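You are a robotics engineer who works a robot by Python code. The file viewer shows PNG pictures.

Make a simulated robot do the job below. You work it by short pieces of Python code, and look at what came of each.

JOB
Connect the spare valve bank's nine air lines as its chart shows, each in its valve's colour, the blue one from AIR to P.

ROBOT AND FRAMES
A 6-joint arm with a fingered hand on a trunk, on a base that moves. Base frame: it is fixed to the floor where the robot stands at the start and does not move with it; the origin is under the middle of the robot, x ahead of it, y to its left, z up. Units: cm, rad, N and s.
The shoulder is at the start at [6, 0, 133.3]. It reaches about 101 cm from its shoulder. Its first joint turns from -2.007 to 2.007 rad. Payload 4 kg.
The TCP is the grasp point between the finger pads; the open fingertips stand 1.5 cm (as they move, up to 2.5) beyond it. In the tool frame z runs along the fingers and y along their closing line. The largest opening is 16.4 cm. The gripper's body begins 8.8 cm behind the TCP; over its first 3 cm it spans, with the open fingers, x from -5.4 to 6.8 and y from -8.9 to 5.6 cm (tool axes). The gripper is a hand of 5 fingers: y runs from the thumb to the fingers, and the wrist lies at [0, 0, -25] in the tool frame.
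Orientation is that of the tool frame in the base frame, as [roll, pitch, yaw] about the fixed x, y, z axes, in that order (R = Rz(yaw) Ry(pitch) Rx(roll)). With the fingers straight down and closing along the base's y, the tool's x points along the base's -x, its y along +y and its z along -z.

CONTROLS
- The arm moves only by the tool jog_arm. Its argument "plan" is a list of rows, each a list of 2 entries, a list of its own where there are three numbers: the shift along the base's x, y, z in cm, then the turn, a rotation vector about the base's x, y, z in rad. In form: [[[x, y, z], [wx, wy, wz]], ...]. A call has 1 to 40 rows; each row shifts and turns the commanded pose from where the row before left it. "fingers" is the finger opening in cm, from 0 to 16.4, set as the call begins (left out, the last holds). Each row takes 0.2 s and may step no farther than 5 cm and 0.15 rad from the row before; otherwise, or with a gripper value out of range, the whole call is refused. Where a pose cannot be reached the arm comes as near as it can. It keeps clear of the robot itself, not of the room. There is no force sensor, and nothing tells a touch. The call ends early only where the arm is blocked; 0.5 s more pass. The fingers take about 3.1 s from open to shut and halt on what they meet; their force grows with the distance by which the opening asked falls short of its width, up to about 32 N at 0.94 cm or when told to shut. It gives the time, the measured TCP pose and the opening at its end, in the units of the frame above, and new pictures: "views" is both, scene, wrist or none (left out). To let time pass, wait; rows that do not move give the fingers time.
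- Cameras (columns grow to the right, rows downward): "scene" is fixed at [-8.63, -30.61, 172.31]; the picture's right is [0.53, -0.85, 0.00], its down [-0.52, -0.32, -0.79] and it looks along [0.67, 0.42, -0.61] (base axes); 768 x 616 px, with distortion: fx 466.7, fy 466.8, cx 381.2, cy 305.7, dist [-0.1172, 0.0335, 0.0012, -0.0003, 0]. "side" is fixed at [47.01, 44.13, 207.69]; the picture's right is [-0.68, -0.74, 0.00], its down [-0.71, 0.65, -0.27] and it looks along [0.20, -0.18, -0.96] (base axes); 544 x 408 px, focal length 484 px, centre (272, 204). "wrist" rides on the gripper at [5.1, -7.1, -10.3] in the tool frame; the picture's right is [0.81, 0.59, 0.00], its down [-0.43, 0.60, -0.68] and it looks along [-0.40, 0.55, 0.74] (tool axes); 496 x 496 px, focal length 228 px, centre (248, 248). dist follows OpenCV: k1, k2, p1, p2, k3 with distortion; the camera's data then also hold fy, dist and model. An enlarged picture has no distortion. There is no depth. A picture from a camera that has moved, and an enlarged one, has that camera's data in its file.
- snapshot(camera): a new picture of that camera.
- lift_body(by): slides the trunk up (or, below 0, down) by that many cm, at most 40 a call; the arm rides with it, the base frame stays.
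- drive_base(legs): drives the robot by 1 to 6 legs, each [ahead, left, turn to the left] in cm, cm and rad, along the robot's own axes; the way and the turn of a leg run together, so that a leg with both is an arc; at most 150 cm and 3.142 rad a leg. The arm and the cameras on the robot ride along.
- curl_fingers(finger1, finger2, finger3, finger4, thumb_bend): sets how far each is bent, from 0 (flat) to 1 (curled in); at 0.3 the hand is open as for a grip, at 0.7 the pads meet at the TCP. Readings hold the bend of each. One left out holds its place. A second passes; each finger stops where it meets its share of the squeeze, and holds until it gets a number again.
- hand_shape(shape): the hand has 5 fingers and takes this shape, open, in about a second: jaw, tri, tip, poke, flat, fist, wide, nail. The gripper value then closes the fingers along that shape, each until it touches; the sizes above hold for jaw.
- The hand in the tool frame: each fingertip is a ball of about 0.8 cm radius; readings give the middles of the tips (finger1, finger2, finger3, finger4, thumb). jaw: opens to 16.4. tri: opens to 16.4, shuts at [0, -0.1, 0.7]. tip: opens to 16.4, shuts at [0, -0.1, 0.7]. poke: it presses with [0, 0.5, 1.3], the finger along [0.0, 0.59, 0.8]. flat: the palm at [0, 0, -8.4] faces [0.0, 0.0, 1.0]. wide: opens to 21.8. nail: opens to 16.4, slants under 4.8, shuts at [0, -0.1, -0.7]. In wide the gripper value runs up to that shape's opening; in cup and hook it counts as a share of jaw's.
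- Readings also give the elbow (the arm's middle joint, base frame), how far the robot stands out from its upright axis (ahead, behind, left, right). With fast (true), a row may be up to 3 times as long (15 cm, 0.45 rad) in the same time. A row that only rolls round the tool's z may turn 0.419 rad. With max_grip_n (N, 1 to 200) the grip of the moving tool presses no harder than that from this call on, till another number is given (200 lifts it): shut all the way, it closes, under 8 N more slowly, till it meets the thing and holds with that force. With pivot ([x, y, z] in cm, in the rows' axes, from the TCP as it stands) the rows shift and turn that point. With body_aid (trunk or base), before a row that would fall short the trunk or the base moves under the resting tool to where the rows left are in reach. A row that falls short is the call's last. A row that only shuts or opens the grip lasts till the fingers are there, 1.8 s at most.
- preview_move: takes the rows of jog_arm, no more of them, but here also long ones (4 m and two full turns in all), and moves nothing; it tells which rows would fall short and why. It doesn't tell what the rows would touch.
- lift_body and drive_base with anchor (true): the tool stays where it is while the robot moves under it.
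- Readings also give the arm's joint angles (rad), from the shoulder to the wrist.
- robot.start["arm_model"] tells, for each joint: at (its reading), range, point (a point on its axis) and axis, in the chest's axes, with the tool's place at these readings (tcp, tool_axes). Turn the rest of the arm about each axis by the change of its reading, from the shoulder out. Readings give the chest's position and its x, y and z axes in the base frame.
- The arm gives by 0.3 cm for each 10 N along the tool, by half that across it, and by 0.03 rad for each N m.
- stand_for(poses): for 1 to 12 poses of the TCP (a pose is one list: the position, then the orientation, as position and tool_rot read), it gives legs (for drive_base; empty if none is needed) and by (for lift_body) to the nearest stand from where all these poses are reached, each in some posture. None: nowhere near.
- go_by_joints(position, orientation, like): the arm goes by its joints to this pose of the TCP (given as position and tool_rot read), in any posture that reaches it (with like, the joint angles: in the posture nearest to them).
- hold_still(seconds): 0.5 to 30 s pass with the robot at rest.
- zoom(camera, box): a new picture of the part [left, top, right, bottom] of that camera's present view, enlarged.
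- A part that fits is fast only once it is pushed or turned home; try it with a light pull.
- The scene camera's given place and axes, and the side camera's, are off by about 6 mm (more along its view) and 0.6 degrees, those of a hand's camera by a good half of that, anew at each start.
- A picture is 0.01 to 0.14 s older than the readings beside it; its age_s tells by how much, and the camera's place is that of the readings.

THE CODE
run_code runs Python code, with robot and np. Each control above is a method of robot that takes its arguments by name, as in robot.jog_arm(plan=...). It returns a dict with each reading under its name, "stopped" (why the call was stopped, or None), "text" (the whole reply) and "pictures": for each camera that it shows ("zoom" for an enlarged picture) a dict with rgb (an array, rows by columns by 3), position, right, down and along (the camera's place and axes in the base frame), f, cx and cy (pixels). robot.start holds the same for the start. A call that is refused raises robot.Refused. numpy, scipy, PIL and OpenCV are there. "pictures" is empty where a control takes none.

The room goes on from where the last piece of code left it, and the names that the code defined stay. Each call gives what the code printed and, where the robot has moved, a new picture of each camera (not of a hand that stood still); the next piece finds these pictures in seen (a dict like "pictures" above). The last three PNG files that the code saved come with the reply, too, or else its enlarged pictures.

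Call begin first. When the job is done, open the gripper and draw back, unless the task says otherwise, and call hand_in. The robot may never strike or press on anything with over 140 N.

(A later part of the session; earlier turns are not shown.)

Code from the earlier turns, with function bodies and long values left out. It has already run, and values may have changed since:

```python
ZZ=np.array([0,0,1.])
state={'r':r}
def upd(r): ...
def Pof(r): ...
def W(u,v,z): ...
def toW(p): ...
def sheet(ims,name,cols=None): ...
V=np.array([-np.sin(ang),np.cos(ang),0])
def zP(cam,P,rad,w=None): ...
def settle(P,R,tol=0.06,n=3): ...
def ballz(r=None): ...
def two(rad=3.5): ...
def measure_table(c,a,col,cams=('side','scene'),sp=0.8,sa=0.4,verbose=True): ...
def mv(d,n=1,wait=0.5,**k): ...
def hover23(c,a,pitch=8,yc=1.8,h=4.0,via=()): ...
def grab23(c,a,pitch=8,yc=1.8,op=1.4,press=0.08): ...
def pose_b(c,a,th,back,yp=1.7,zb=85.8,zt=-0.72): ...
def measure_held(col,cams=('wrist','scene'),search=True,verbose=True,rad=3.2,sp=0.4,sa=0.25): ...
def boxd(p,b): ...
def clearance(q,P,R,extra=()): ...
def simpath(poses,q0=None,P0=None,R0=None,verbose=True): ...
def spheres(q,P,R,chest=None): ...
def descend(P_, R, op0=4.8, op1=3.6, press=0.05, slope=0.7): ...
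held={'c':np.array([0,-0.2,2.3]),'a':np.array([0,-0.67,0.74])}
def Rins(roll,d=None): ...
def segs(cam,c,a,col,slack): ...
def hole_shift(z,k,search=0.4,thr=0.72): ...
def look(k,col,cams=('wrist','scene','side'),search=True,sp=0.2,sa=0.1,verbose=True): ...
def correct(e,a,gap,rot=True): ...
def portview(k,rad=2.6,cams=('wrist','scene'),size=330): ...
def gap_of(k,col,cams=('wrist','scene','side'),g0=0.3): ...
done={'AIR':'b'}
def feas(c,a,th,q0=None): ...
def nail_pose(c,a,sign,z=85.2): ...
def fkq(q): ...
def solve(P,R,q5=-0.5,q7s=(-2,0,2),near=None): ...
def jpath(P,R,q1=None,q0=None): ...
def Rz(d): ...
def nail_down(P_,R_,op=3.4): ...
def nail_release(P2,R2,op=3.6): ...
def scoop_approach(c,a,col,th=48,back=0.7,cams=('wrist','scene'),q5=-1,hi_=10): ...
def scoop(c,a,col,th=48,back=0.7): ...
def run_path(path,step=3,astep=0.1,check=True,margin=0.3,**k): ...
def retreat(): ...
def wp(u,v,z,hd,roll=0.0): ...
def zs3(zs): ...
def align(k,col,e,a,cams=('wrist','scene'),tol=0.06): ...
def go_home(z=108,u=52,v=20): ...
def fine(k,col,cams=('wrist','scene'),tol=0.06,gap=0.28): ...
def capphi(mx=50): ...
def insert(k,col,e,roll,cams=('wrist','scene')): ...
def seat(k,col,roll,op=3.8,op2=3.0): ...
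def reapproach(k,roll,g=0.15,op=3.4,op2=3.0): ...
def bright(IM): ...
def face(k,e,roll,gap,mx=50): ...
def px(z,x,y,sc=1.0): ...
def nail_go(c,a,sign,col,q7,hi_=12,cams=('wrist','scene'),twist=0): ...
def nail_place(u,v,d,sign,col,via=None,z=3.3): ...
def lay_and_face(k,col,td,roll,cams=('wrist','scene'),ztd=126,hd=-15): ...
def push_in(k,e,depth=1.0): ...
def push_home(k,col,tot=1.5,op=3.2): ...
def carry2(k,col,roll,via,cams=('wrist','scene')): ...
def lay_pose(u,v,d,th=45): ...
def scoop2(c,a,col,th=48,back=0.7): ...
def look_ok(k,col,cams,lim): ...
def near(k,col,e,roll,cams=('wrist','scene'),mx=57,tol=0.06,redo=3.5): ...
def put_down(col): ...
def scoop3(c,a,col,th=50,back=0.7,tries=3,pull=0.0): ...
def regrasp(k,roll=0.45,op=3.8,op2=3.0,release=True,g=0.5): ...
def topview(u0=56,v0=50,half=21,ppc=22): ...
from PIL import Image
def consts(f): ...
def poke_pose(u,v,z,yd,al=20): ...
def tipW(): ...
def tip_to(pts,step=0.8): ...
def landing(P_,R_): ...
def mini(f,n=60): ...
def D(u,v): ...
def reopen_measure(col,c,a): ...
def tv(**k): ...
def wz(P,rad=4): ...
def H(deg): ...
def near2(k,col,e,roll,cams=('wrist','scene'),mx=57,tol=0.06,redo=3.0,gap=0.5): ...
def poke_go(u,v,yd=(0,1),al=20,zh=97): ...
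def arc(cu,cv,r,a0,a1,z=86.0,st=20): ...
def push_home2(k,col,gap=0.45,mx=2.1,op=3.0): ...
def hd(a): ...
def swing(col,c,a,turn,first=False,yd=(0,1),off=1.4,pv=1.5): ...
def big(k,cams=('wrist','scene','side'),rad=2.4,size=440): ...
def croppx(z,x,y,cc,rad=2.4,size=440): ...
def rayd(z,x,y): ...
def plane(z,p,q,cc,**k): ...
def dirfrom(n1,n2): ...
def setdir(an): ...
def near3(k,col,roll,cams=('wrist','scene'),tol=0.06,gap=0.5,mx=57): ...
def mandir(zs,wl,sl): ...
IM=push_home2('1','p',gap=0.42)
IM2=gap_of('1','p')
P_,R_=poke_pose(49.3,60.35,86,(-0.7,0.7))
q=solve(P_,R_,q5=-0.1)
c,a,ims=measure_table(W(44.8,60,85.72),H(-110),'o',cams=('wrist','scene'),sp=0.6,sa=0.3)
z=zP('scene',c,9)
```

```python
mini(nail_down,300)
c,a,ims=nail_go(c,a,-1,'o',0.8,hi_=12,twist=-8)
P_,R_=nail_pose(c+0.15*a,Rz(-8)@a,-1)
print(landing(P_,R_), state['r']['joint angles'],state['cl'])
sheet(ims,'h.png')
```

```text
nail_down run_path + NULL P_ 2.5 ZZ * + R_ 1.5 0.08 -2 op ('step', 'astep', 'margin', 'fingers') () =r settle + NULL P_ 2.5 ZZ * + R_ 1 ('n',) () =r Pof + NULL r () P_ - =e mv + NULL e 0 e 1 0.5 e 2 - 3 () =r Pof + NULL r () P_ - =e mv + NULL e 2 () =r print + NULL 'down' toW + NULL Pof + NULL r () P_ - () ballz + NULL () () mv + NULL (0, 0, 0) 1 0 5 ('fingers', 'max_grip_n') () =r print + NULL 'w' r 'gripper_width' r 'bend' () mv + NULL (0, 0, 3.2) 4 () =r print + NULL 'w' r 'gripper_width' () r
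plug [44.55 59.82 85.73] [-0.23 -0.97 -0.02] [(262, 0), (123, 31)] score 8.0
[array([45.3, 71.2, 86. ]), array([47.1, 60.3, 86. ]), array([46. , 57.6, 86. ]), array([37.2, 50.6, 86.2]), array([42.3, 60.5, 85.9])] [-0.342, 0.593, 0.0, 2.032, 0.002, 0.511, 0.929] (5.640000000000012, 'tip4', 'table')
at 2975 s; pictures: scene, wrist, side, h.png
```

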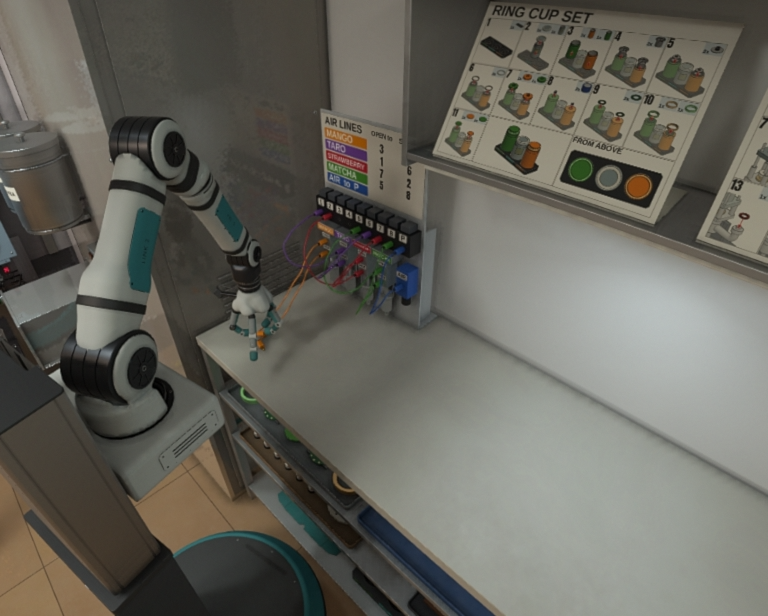

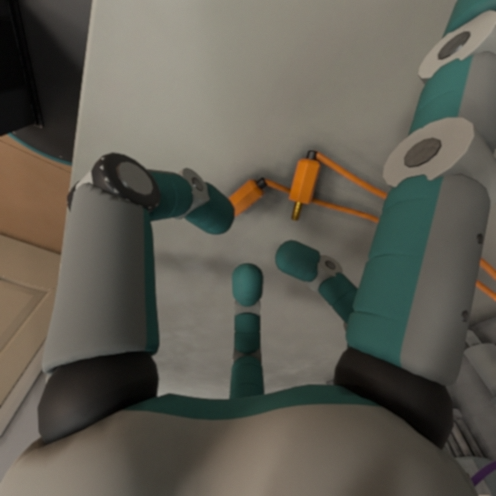

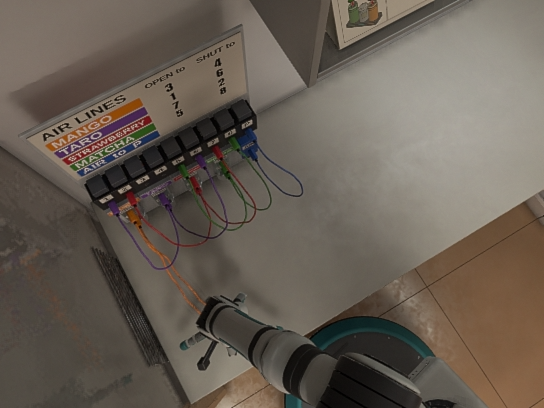

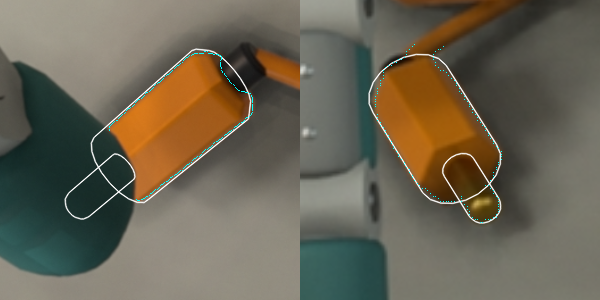

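```python
def nail_down2(P_,R_,op,lift):
    run_path([(P_+2.5*ZZ,R_)],step=1.5,astep=0.08,margin=-2,fingers=op); r=settle(P_+2.5*ZZ,R_,n=1) or state['r']
    e=Pof(state['r'])-P_; mv((-e[0],-e[1],0.5-e[2]),3)
    e=Pof(state['r'])-P_; mv(-e,2)
    print('down',toW(Pof(state['r'])-P_),ballz())
    r=mv((0,0,0),1,fingers=0,max_grip_n=5); print('w',r['gripper_width'],r['bend'])
    for d,n in lift: r=mv(d,n,wait=0)
    upd(robot.hold_still(seconds=0.5)); print('w',state['r']['gripper_width'])
nail_down2(P_,R_,2.9,[(W(0,0,0.8),1),(W(1.2,-3.5,0.5),4),(W(1.5,-1.5,2.0),3)])
sheet([wz(Pof(state['r']),5)],'h.png')
```

```text
down [ 0.06 -0.07 -0.11] [0.94 0.78 0.8  1.25 0.93]
w 1.3 [0.14, 0.73, 0.72, 0.13, 0.61]
w 1.3
at 2987 s; pictures: scene, wrist, side, h.png
```

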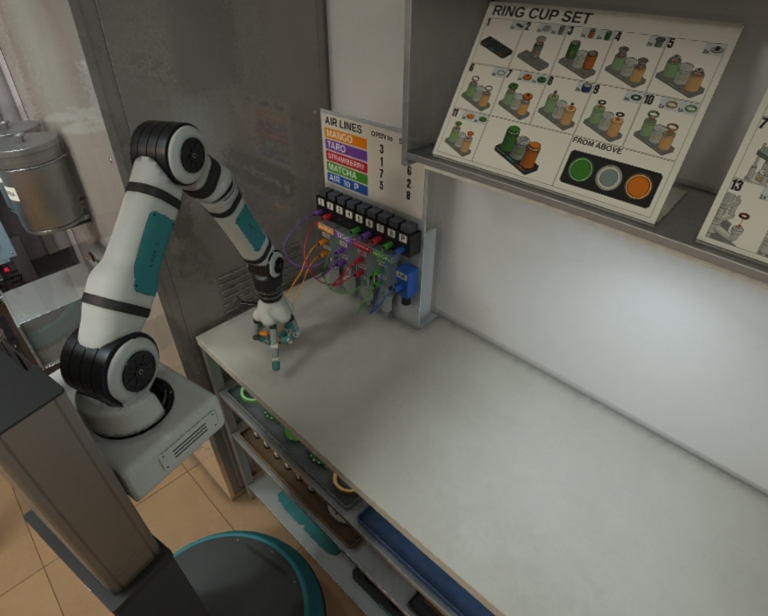

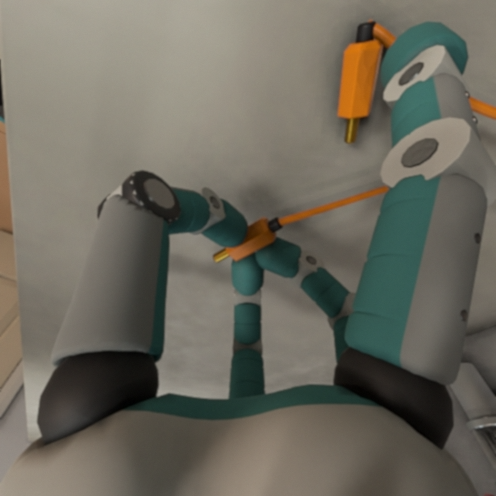

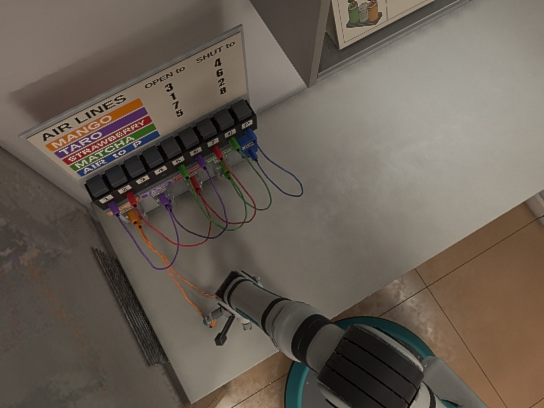

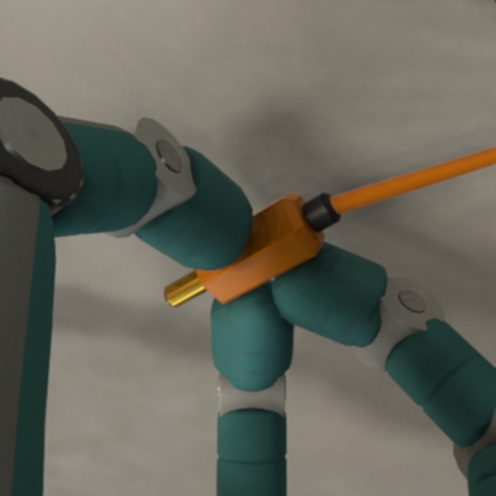

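```python
via=[nail_pose(W(48,54,0),H(250),-1,z=90.5),nail_pose(W(52.5,48,0),H(264),-1,z=90.3)]
c,a,ims=nail_place(53,47.3,H(266),-1,'o',via=via)
c,a,ims=scoop_approach(c,a,'o',th=50,hi_=7,q5=-1)
print(toW(c),toW(a),state['r']['joint angles'],state['cl'])
z=zP('scene',c+5*V,12)
sheet(ims+[z['rgb']],'h.png')
```

```text
w 1.3
plug [52.87 47.62 85.72] [-0.14 -0.99 -0.01] [(119, 36)] score 4.8
plug [52.96 47.69 85.69] [-0.15 -0.99 -0.01] [(225, 111), (128, 39)] score 8.5
[52.96 47.69 85.69] [-0.15 -0.99 -0.01] [-0.344, 0.983, 0.0, 1.503, -0.644, 1.363, -0.497] (4.515871155411429, 'tip1', 'table')
at 3005 s; pictures: scene, wrist, side, h.png
```

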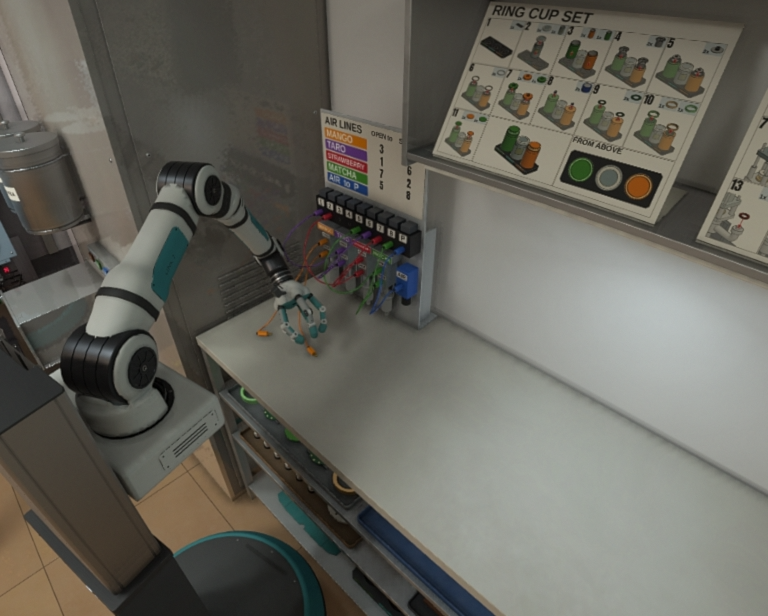

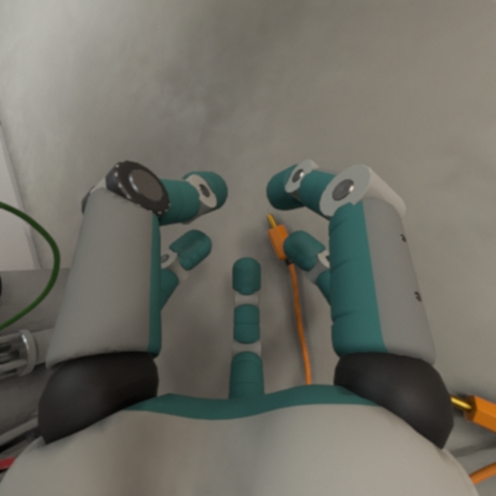

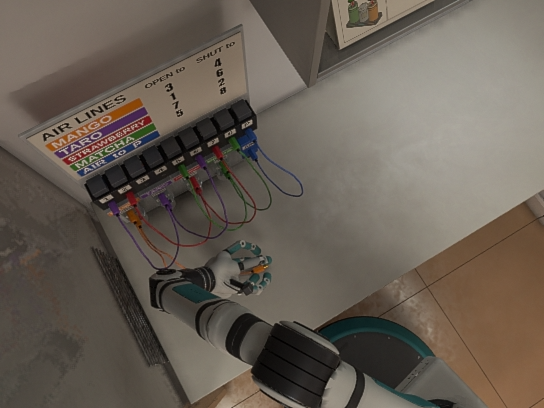

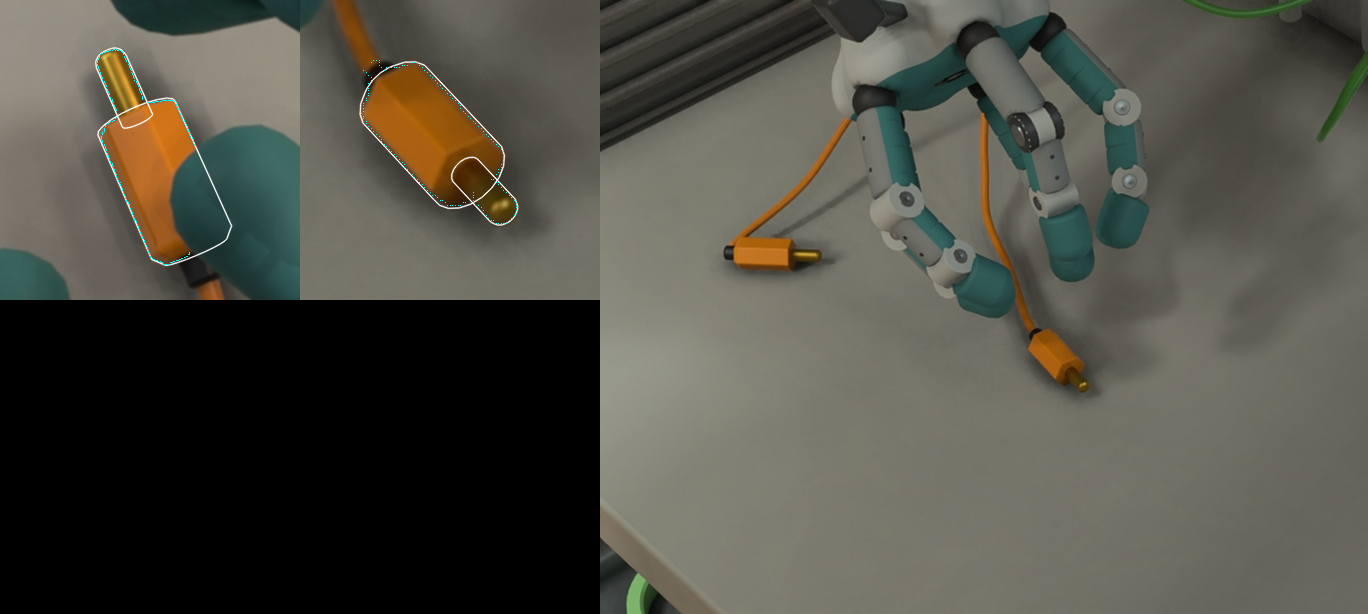

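```python
out=scoop3(c,a,'o',50,back=0.62,pull=0)
print(state['r']['joint angles'])
z=zP('scene',Pof(state['r']),6)
sheet(list(out[2])+[z['rgb']],'h.png')
```

```text
down [0.08 0.28 0.34] [3.21 1.01 1.01 3.2  4.56]
w 2.29 2.18 [0.71, 0.67, 0.68, 0.71, 0.65]
plug [53.   47.34 85.7 ] [-0.22 -0.97 -0.01] [(248, 101), (136, 44)] score 9.0
down [-0.03  0.02  0.4 ] [3.33 1.01 1.06 3.22 4.56]
w 2.02 0.01 [0.66, 0.65, 0.64, 0.66, 0.7]
w 0.01 [0.68, 0.65, 0.65, 0.67, 0.7] [[0.79, -0.27, 0.89], [0.78, 0.81, 1.09], [-0.89, 0.9, 1.04], [-0.59, -0.1, 0.97], [-0.05, -0.98, 0.85]]
held c [-0.14  0.5   2.1 ] phi 39.2 yaw -1.7 [(0, 59), (90, 34)] score 3.0 | tip W [52.26 43.42 88.52] [-0.2  -0.98 -0.01]
[-0.319, 1.04, 0.0, 1.438, -0.597, 1.388, -0.471]
at 3031 s; pictures: scene, wrist, side, h.png
```

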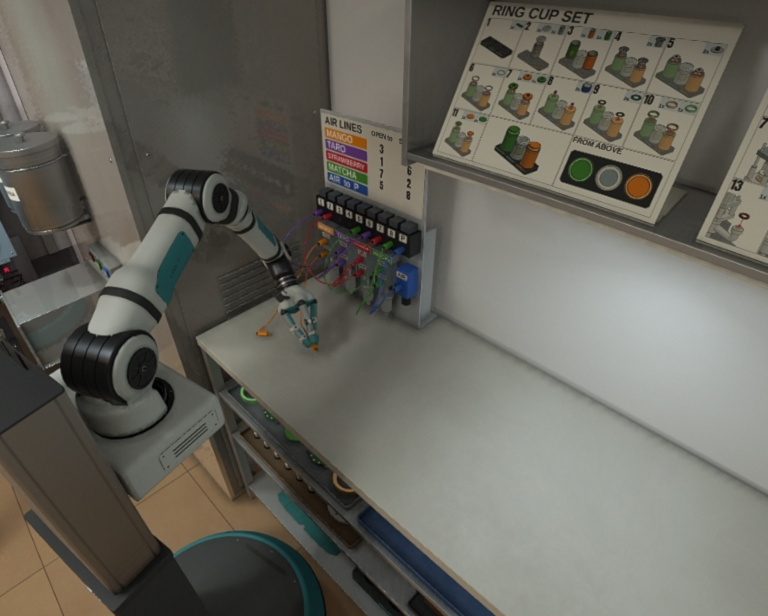

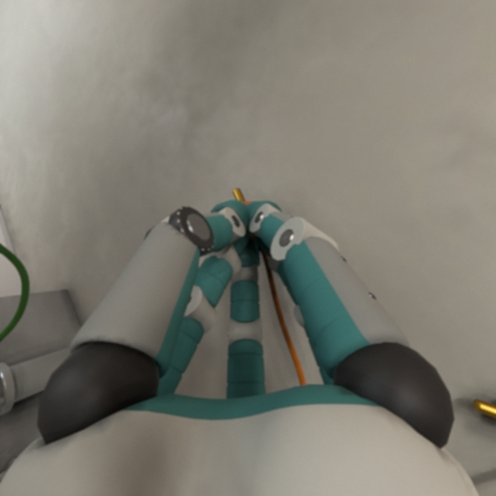

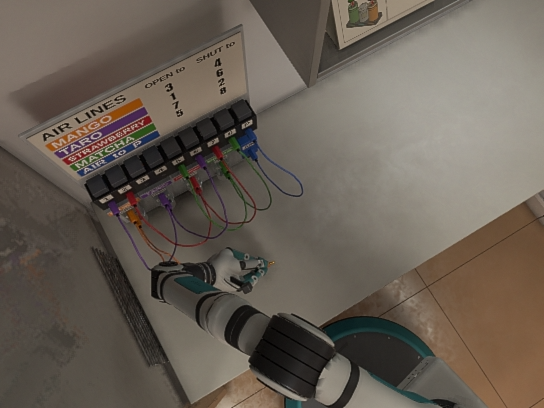

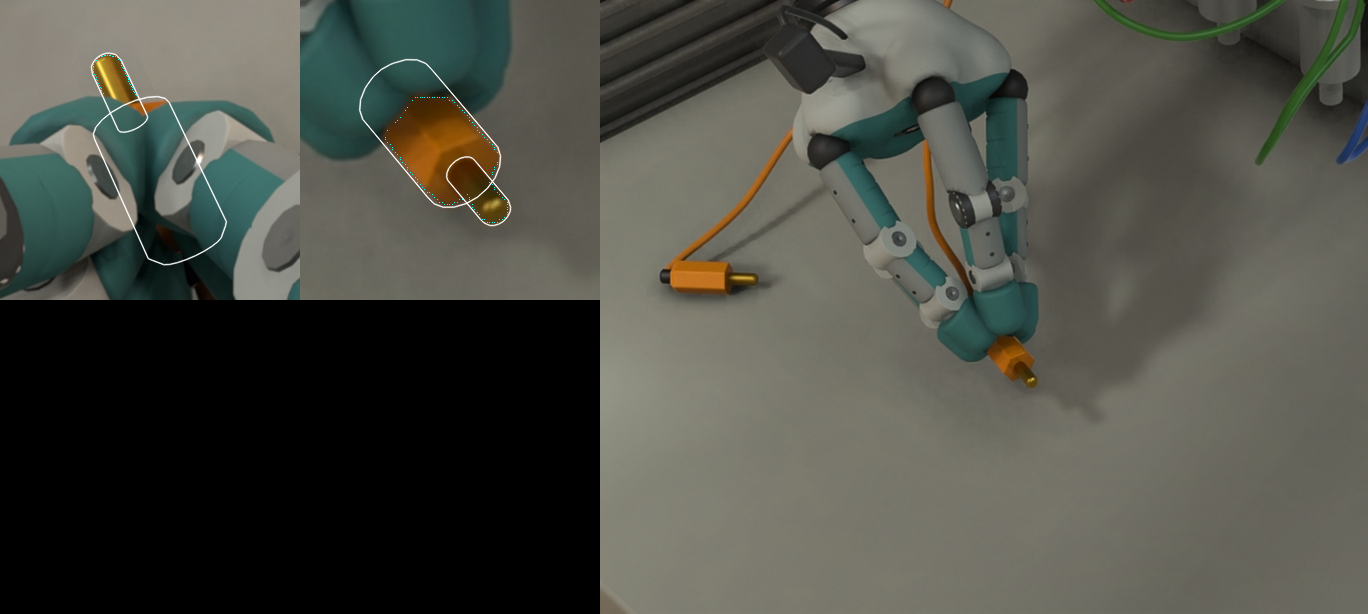

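```python
state['occ']='rgp'
via=[wp(52.5,44.5,93,-82),wp(53.5,48,101,-52,0.15),wp(57,52.5,108,-25,0.3),wp(63,55.5,114.5,-8,0.35)]
e,a,ims,zs=carry2('4','o',0.38,via)
print(e,toW(a),held)
o,zs=big('4',cams=('wrist','scene'),size=600)
sheet(bright(ims),'h.png'); sheet(bright(o),'h2.png',2)
```

```text
q [-0.42  0.86  0.    1.69 -0.78  1.26 -0.54] worst 0.00 maxstep 0.05 min|q6| 1.26 clear 4.5 tip2-table
  q [-0.53  0.58  0.    1.95 -0.99  1.15 -0.86] worst 0.00 maxstep 0.05 min|q6| 1.15 clear 4.5 tip2-table
  q [-0.56  0.39  0.    2.05 -1.18  1.04 -1.22] worst 0.00 maxstep 0.06 min|q6| 1.04 clear 4.5 tip2-table
  q [-0.49  0.28  0.    2.01 -1.29  0.88 -1.53] worst 0.00 maxstep 0.08 min|q6| 0.88 clear 4.5 tip2-table
  q [-0.4   0.35  0.    1.96 -1.42  0.73 -1.59] worst 0.00 maxstep 0.08 min|q6| 0.73 clear 4.5 tip2-table
  q [-0.35  0.45  0.    1.82 -1.4   0.69 -1.66] worst 0.00 maxstep 0.08 min|q6| 0.69 clear 4.5 tip2-table
tip-hole [-3.31  0.07  0.22] dir deg v -0.7 z 4.8 [(0, 43), (56, 36)] sc 0.0 wr0.08 sc0.01  offs 0.02 | c_t [-0.16  0.51  2.32]
tip-hole [-3.3   0.07  0.21] dir deg v -0.3 z 3.9 [(0, 42), (56, 36)] sc 0.0 wr0.08 sc0.01  offs 0.02 | c_t [-0.13  0.49  2.31]
[-3.3   0.07  0.21] [ 1.   -0.01  0.07] {'c': array([-0.13,  0.49,  2.31]), 'a': array([-0.  , -0.68,  0.73])}
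at 3043 s; pictures: scene, wrist, side, h.png, h2.png
```

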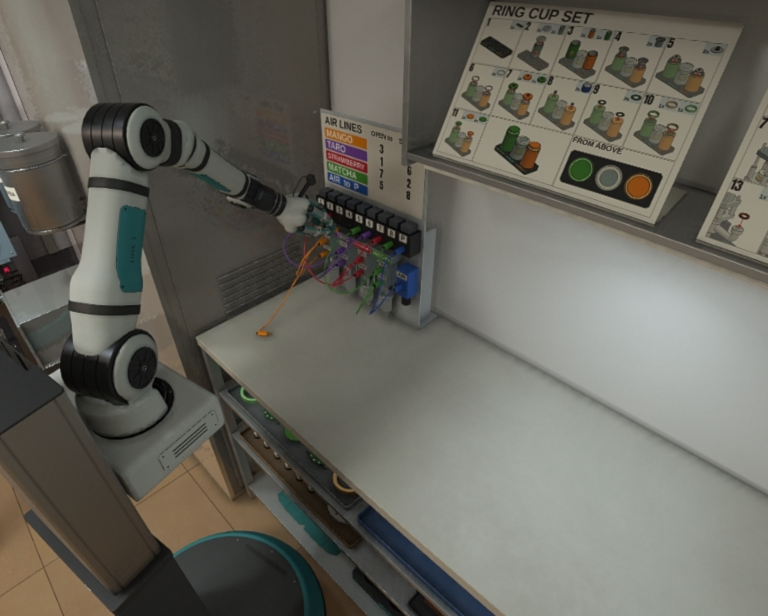

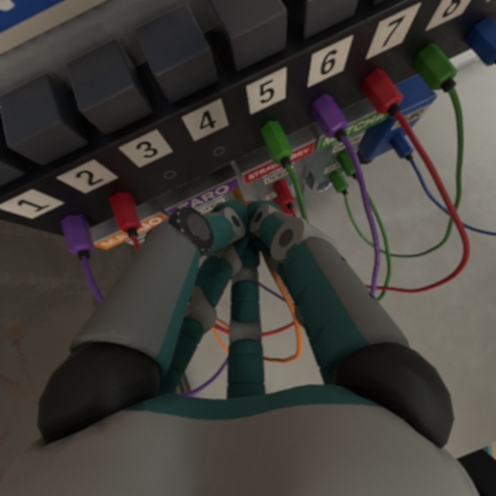

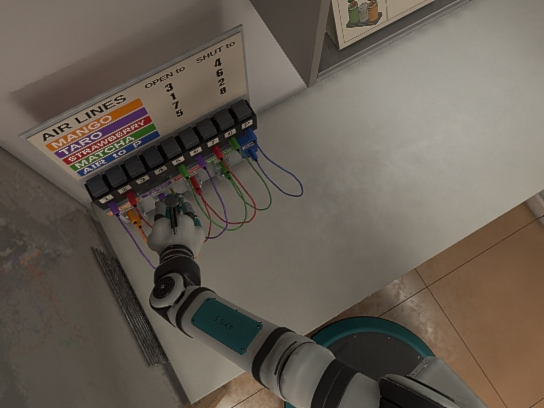

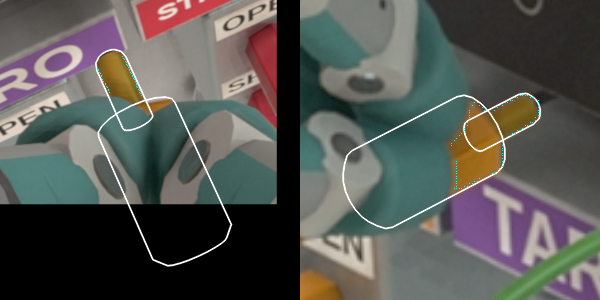

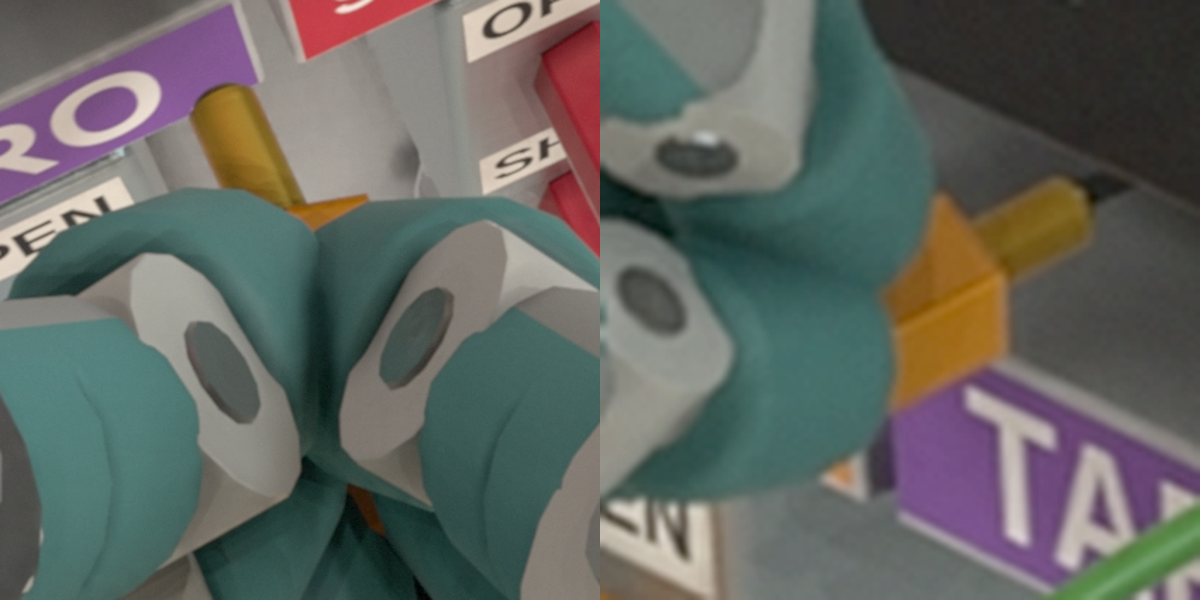

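```python
at=mandir(zs,((222,106),(264,196)),((893,411),(1007,355)))
setdir(0.5*at+0.5*held['a'])
e,a,IM=near3('4','o',0.38)
o,zs=big('4',cams=('wrist','scene'),size=600)
sheet(bright(IM),'h.png',4); sheet(bright(o),'h2.png',2)
```

```text
dir v,z [0.27 1.99] tool [-0.02 -0.66  0.75] fit [-0.   -0.68  0.73]
tip-hole [-3.3   0.09  0.21] dir deg v -0.1 z 3.0 [(0, 42), (42, 35)] sc 0.0 wr0.08 sc0.02  offs 0.02 | c_t [-0.12  0.46  2.28]
tip-hole [-0.95 -0.05  0.03] dir deg v 0.4 z 0.6 [(0, 64), (35, 35)] sc 0.0 wr0.10 sc0.01  offs 0.01 | c_t [-0.08  0.41  2.21]
tip-hole [-0.47  0.03 -0.03] dir deg v 0.5 z 0.9 [(0, 65), (48, 31)] sc 0.0 wr0.09 sc0.01  offs 0.04 | c_t [-0.11  0.57  2.29]
tilt 1.1 phi 43.1 [-0.311, 0.496, 0.0, 1.707, -1.253, 0.668, -1.845] (3.5355398750484257, 'tip4', 'bank')
at 3046 s; pictures: scene, wrist, side, h.png, h2.png
```

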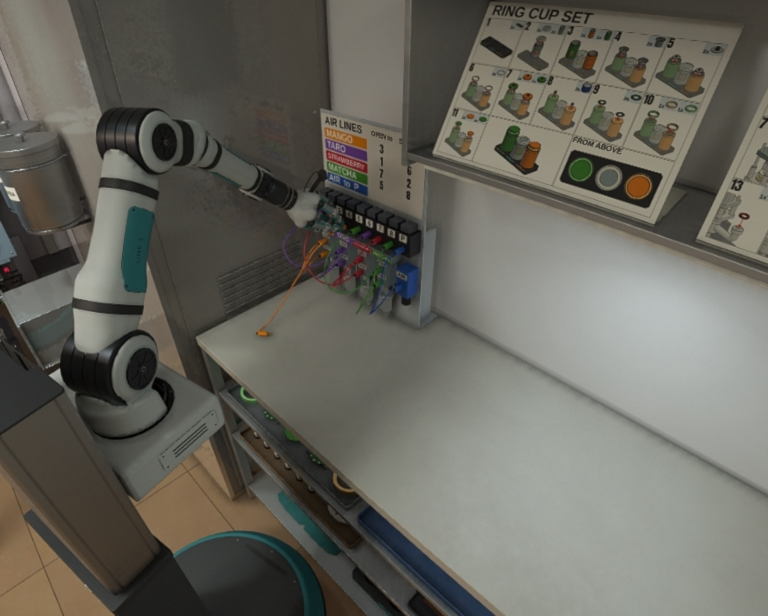

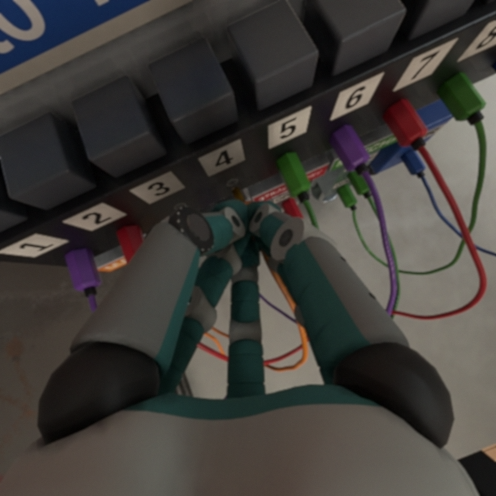

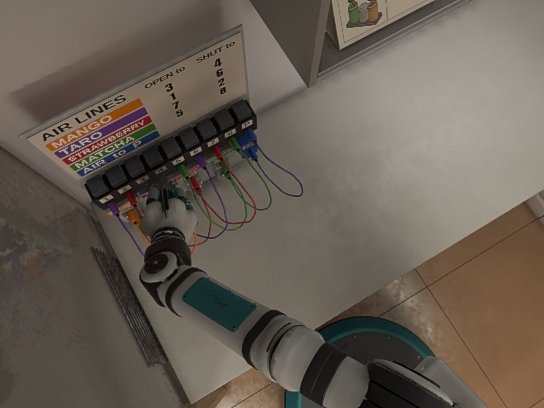

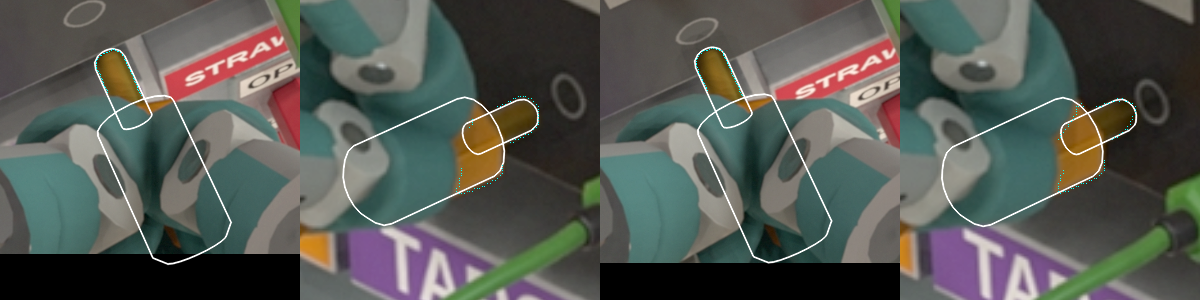

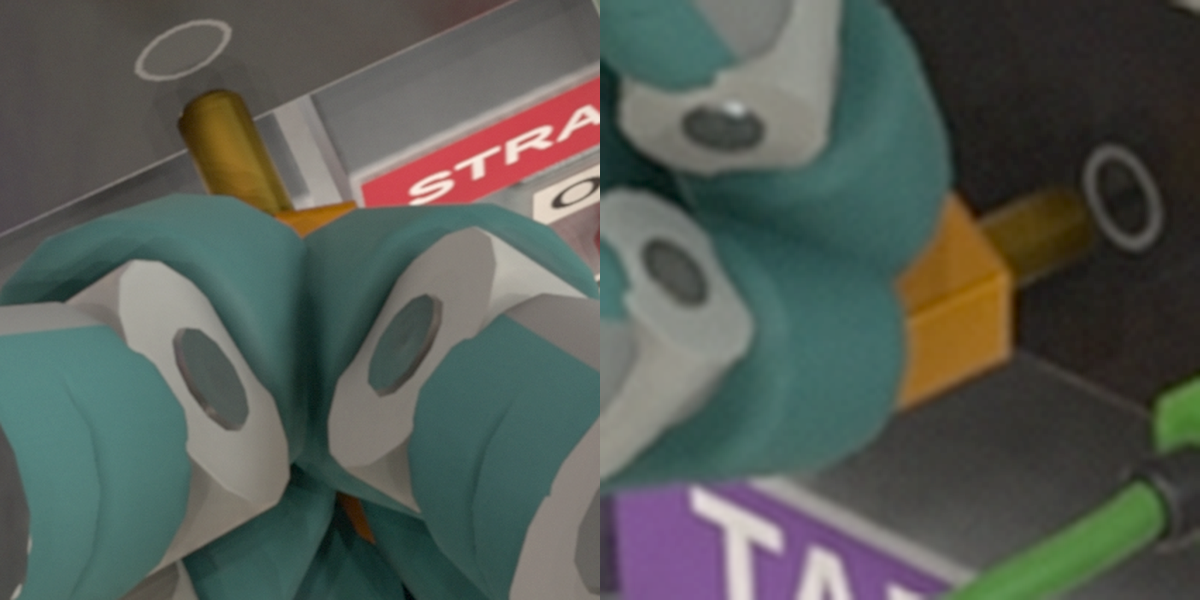

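```python
IM=push_in('4',e,depth=1.1)
sheet(bright(IM),'h.png',4)
```

```text
pushed [ 0.75 -0.12 -0.1 ] [ 1.4  -0.14 -0.06] want 1.57 [0.68, 0.66, 0.65, 0.67, 0.7]
at 3049 s; pictures: scene, wrist, side, h.png
```

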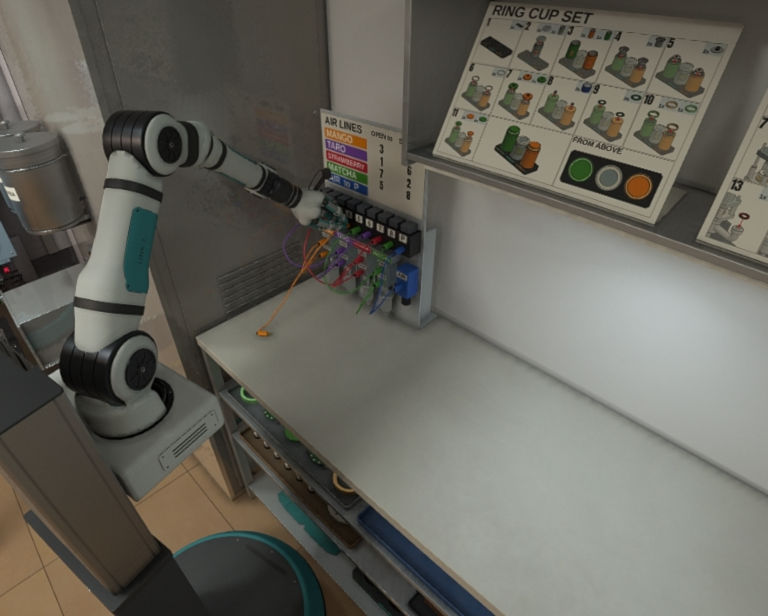

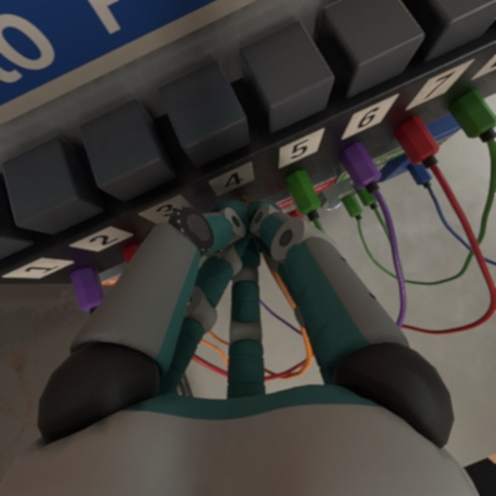

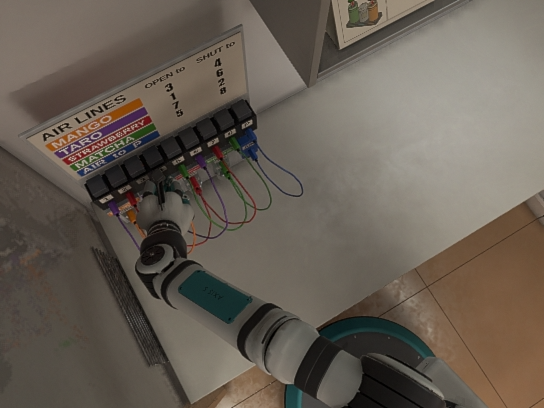

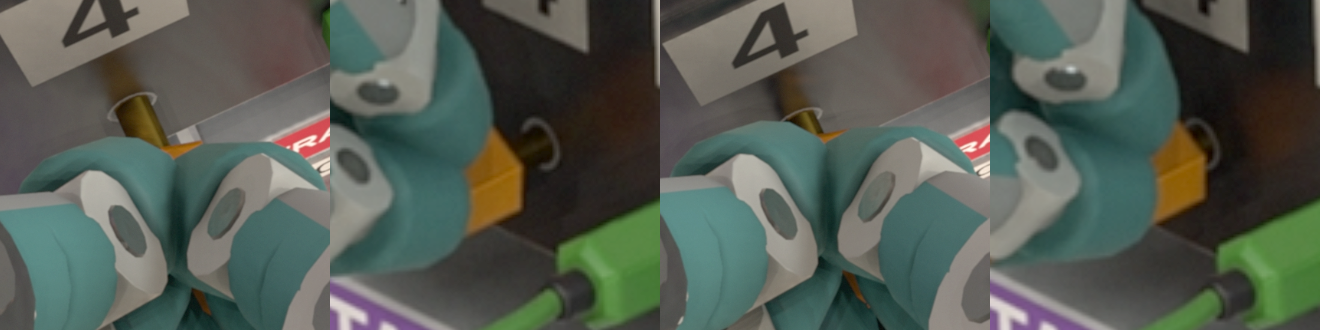

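```python
regrasp('4',roll=0.25,op=3.4,op2=2.8,g=0.55)
sheet(bright(portview('4',rad=4,size=420)),'h.png',4)
```

```text
regrasp err [-0.01  0.02  0.07] [-0.265, 0.515, 0.0, 1.878, -2.068, 0.623, -0.986]
at 3061 s; pictures: scene, wrist, side, h.png
```

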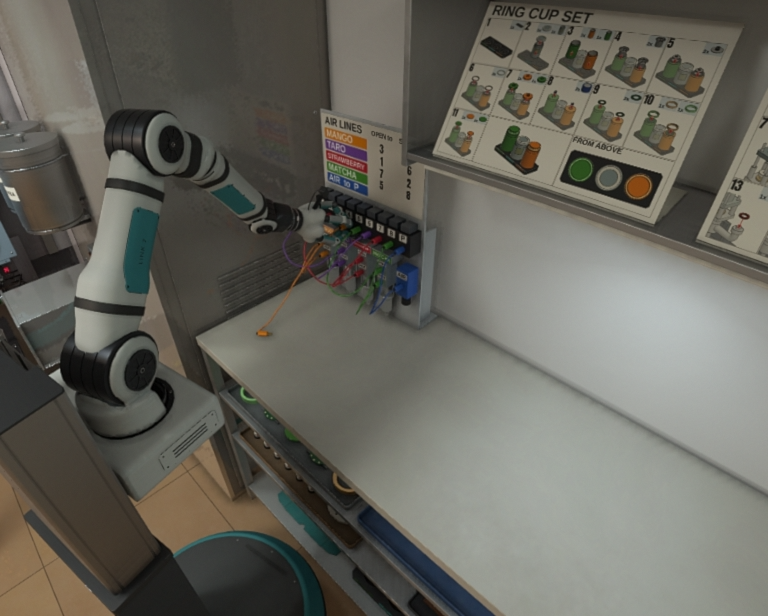

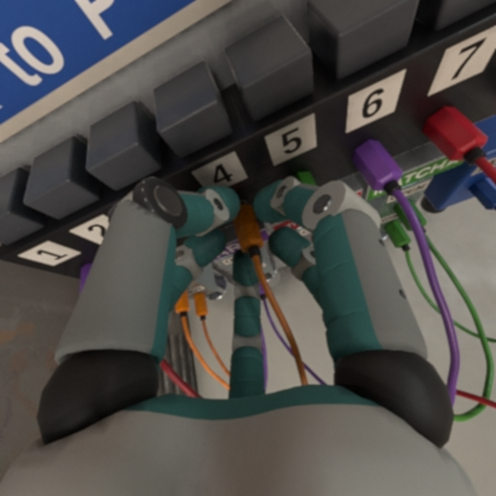

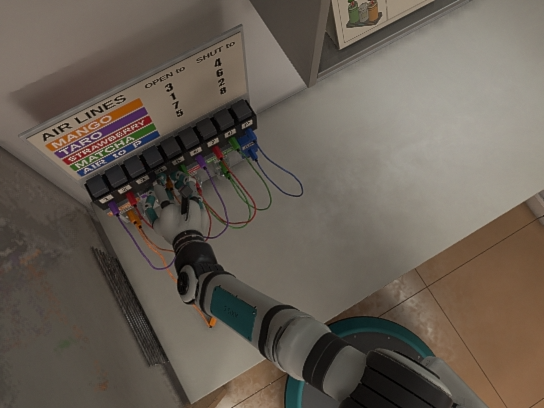

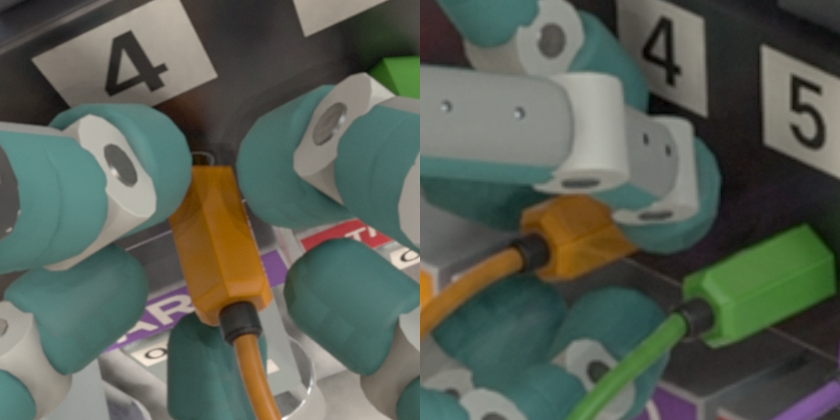

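```python
IM=push_home2('4','o',gap=0.42)
retreat()
IM2=gap_of('4','o')
sheet(bright(list(IM)+list(IM2)),'h.png',3)
```

```text
grip 1.08 [0.68, 0.67, 0.69, 0.7, 0.67] [0.15 0.14 0.2 ]
[0.04 0.02 0.02] [0.12 0.04 0.  ] [ 0.17 -0.03  0.05] [ 0.73 -0.01 -0.02] [ 0.75 -0.02 -0.01]
relaxed [ 0.69 -0.03 -0.02]
at 3075 s; pictures: scene, wrist, side, h.png
```

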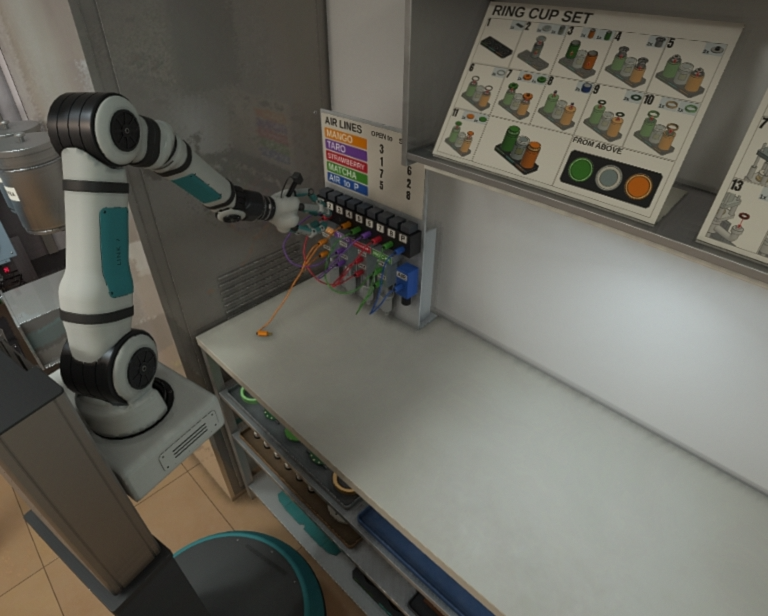

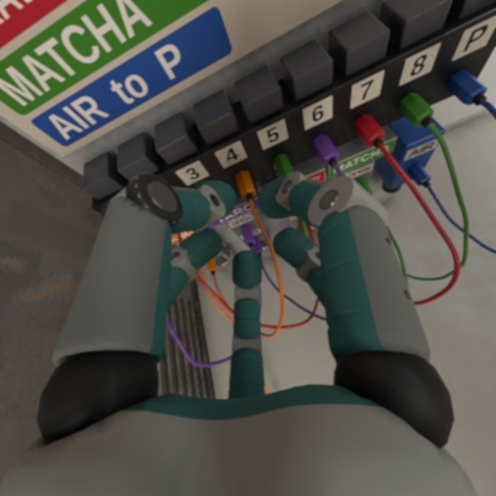

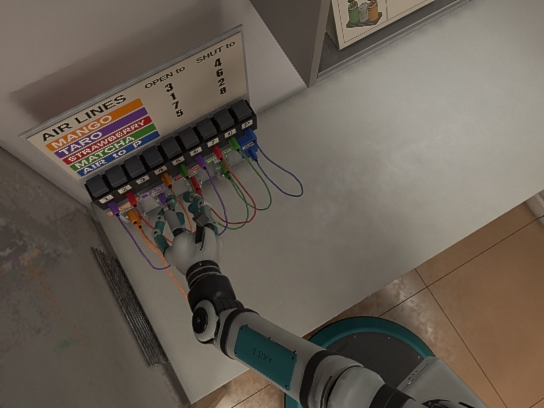

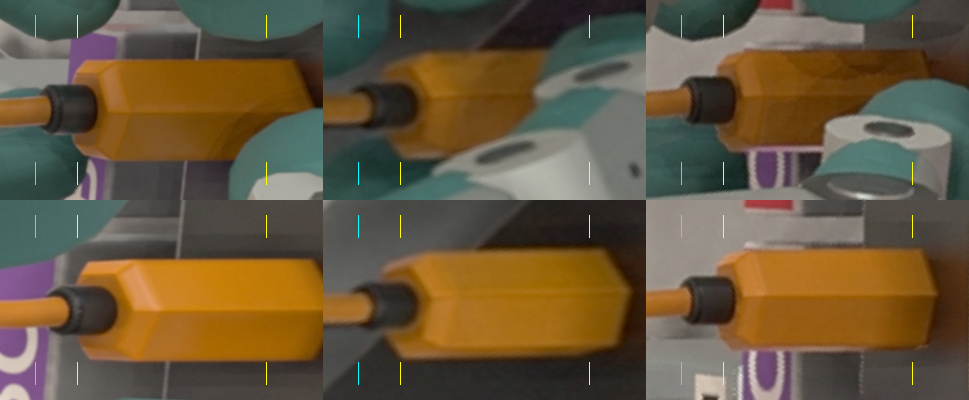

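```python
done['4']='o'
go_home(u=48,v=20,z=112)
state['pinh']=36; state['pins']=0.45; state['occ']=''
tv(u0=56,v0=58,half=16,ppc=30)
c,a,ims=measure_table(W(47.6,63.5,85.72),H(-50),'o',cams=('side','scene'),sp=0.8,sa=0.3)
print(hd(a)); sheet(ims,'h.png')
```

```text
plug [47.72 63.53 85.72] [ 0.66 -0.75 -0.03] [(156, 69), (151, 52)] score 11.8
-48.53093570395448
at 3081 s; pictures: scene, wrist, side, top.png, h.png
```

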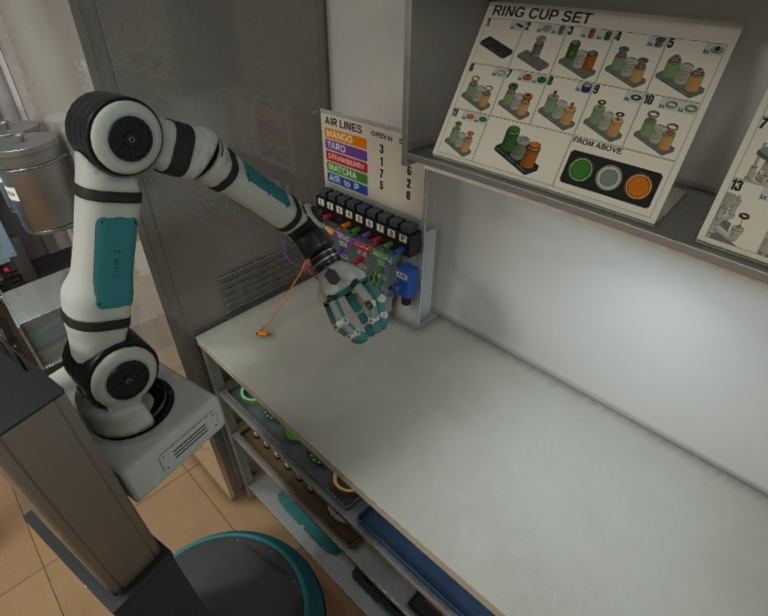

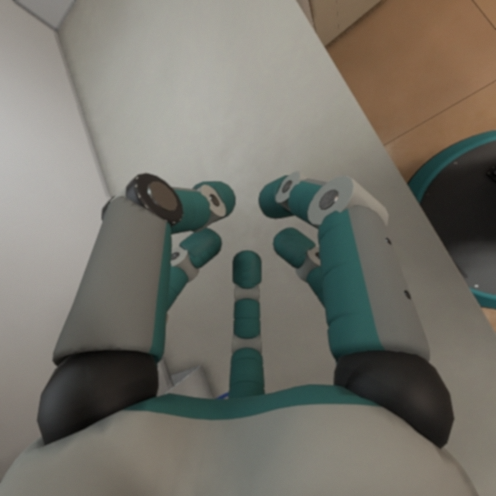

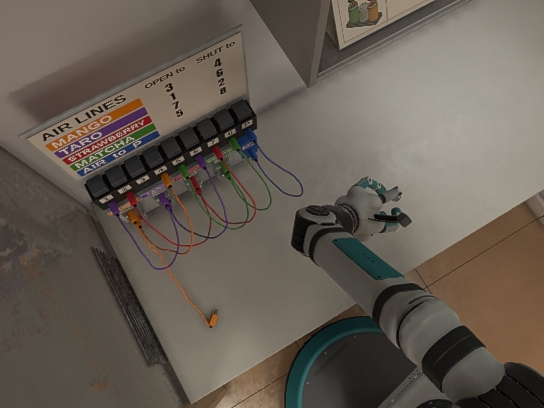

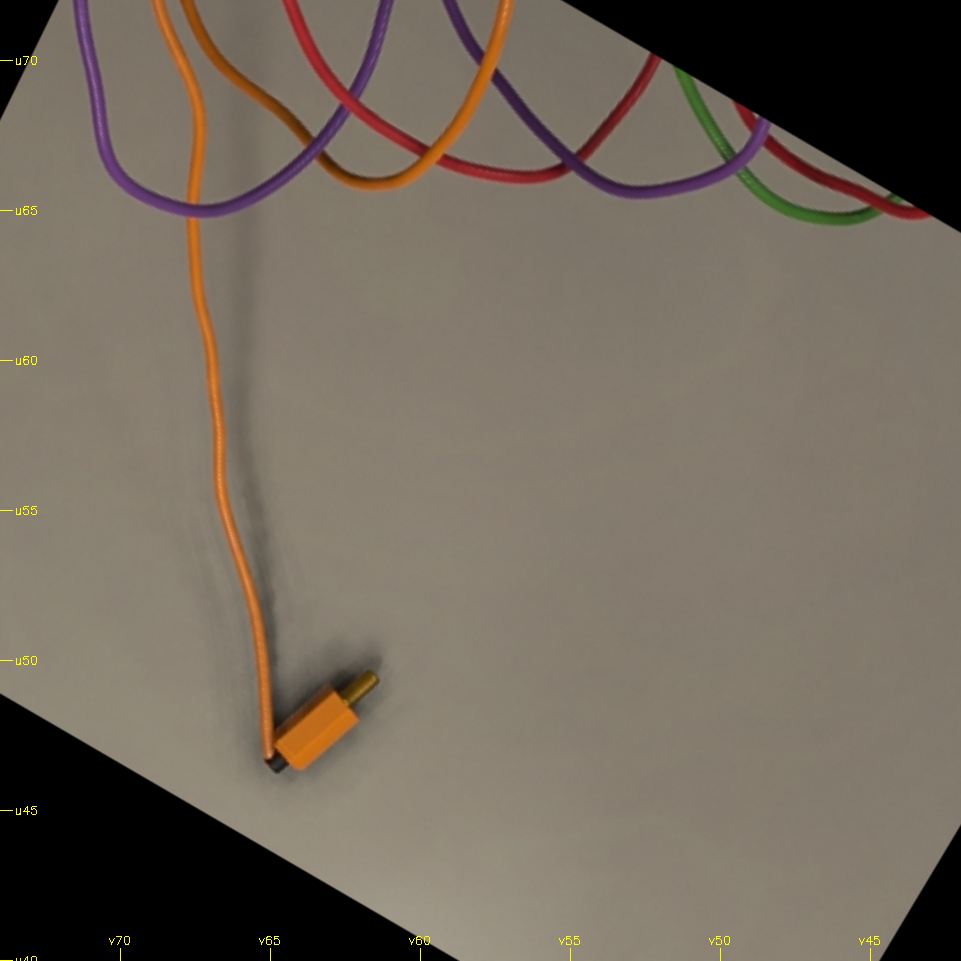

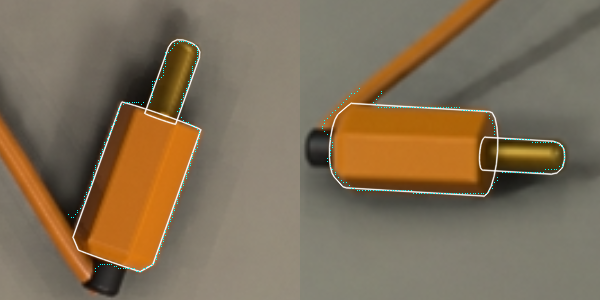

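```python
upd(robot.hand_shape(shape='poke'))
c,a=swing('o',c,a,-58,first=True,yd=(-0.7,0.7),pv=1.2)
```

```text
start [50.09 62.96] piv [46.93 64.43] r 3.49
tip [50.17 63.04 85.91]
tip [47.05 61.21 86.  ]
tip [48.31 55.19 97.05]
plug [46.64 63.26 85.71] [ 0.35 -0.94 -0.02] [(196, 0), (141, 45)] score 7.4
heading -69.32837208306728
at 3097 s; pictures: scene, wrist, side, h.png
```

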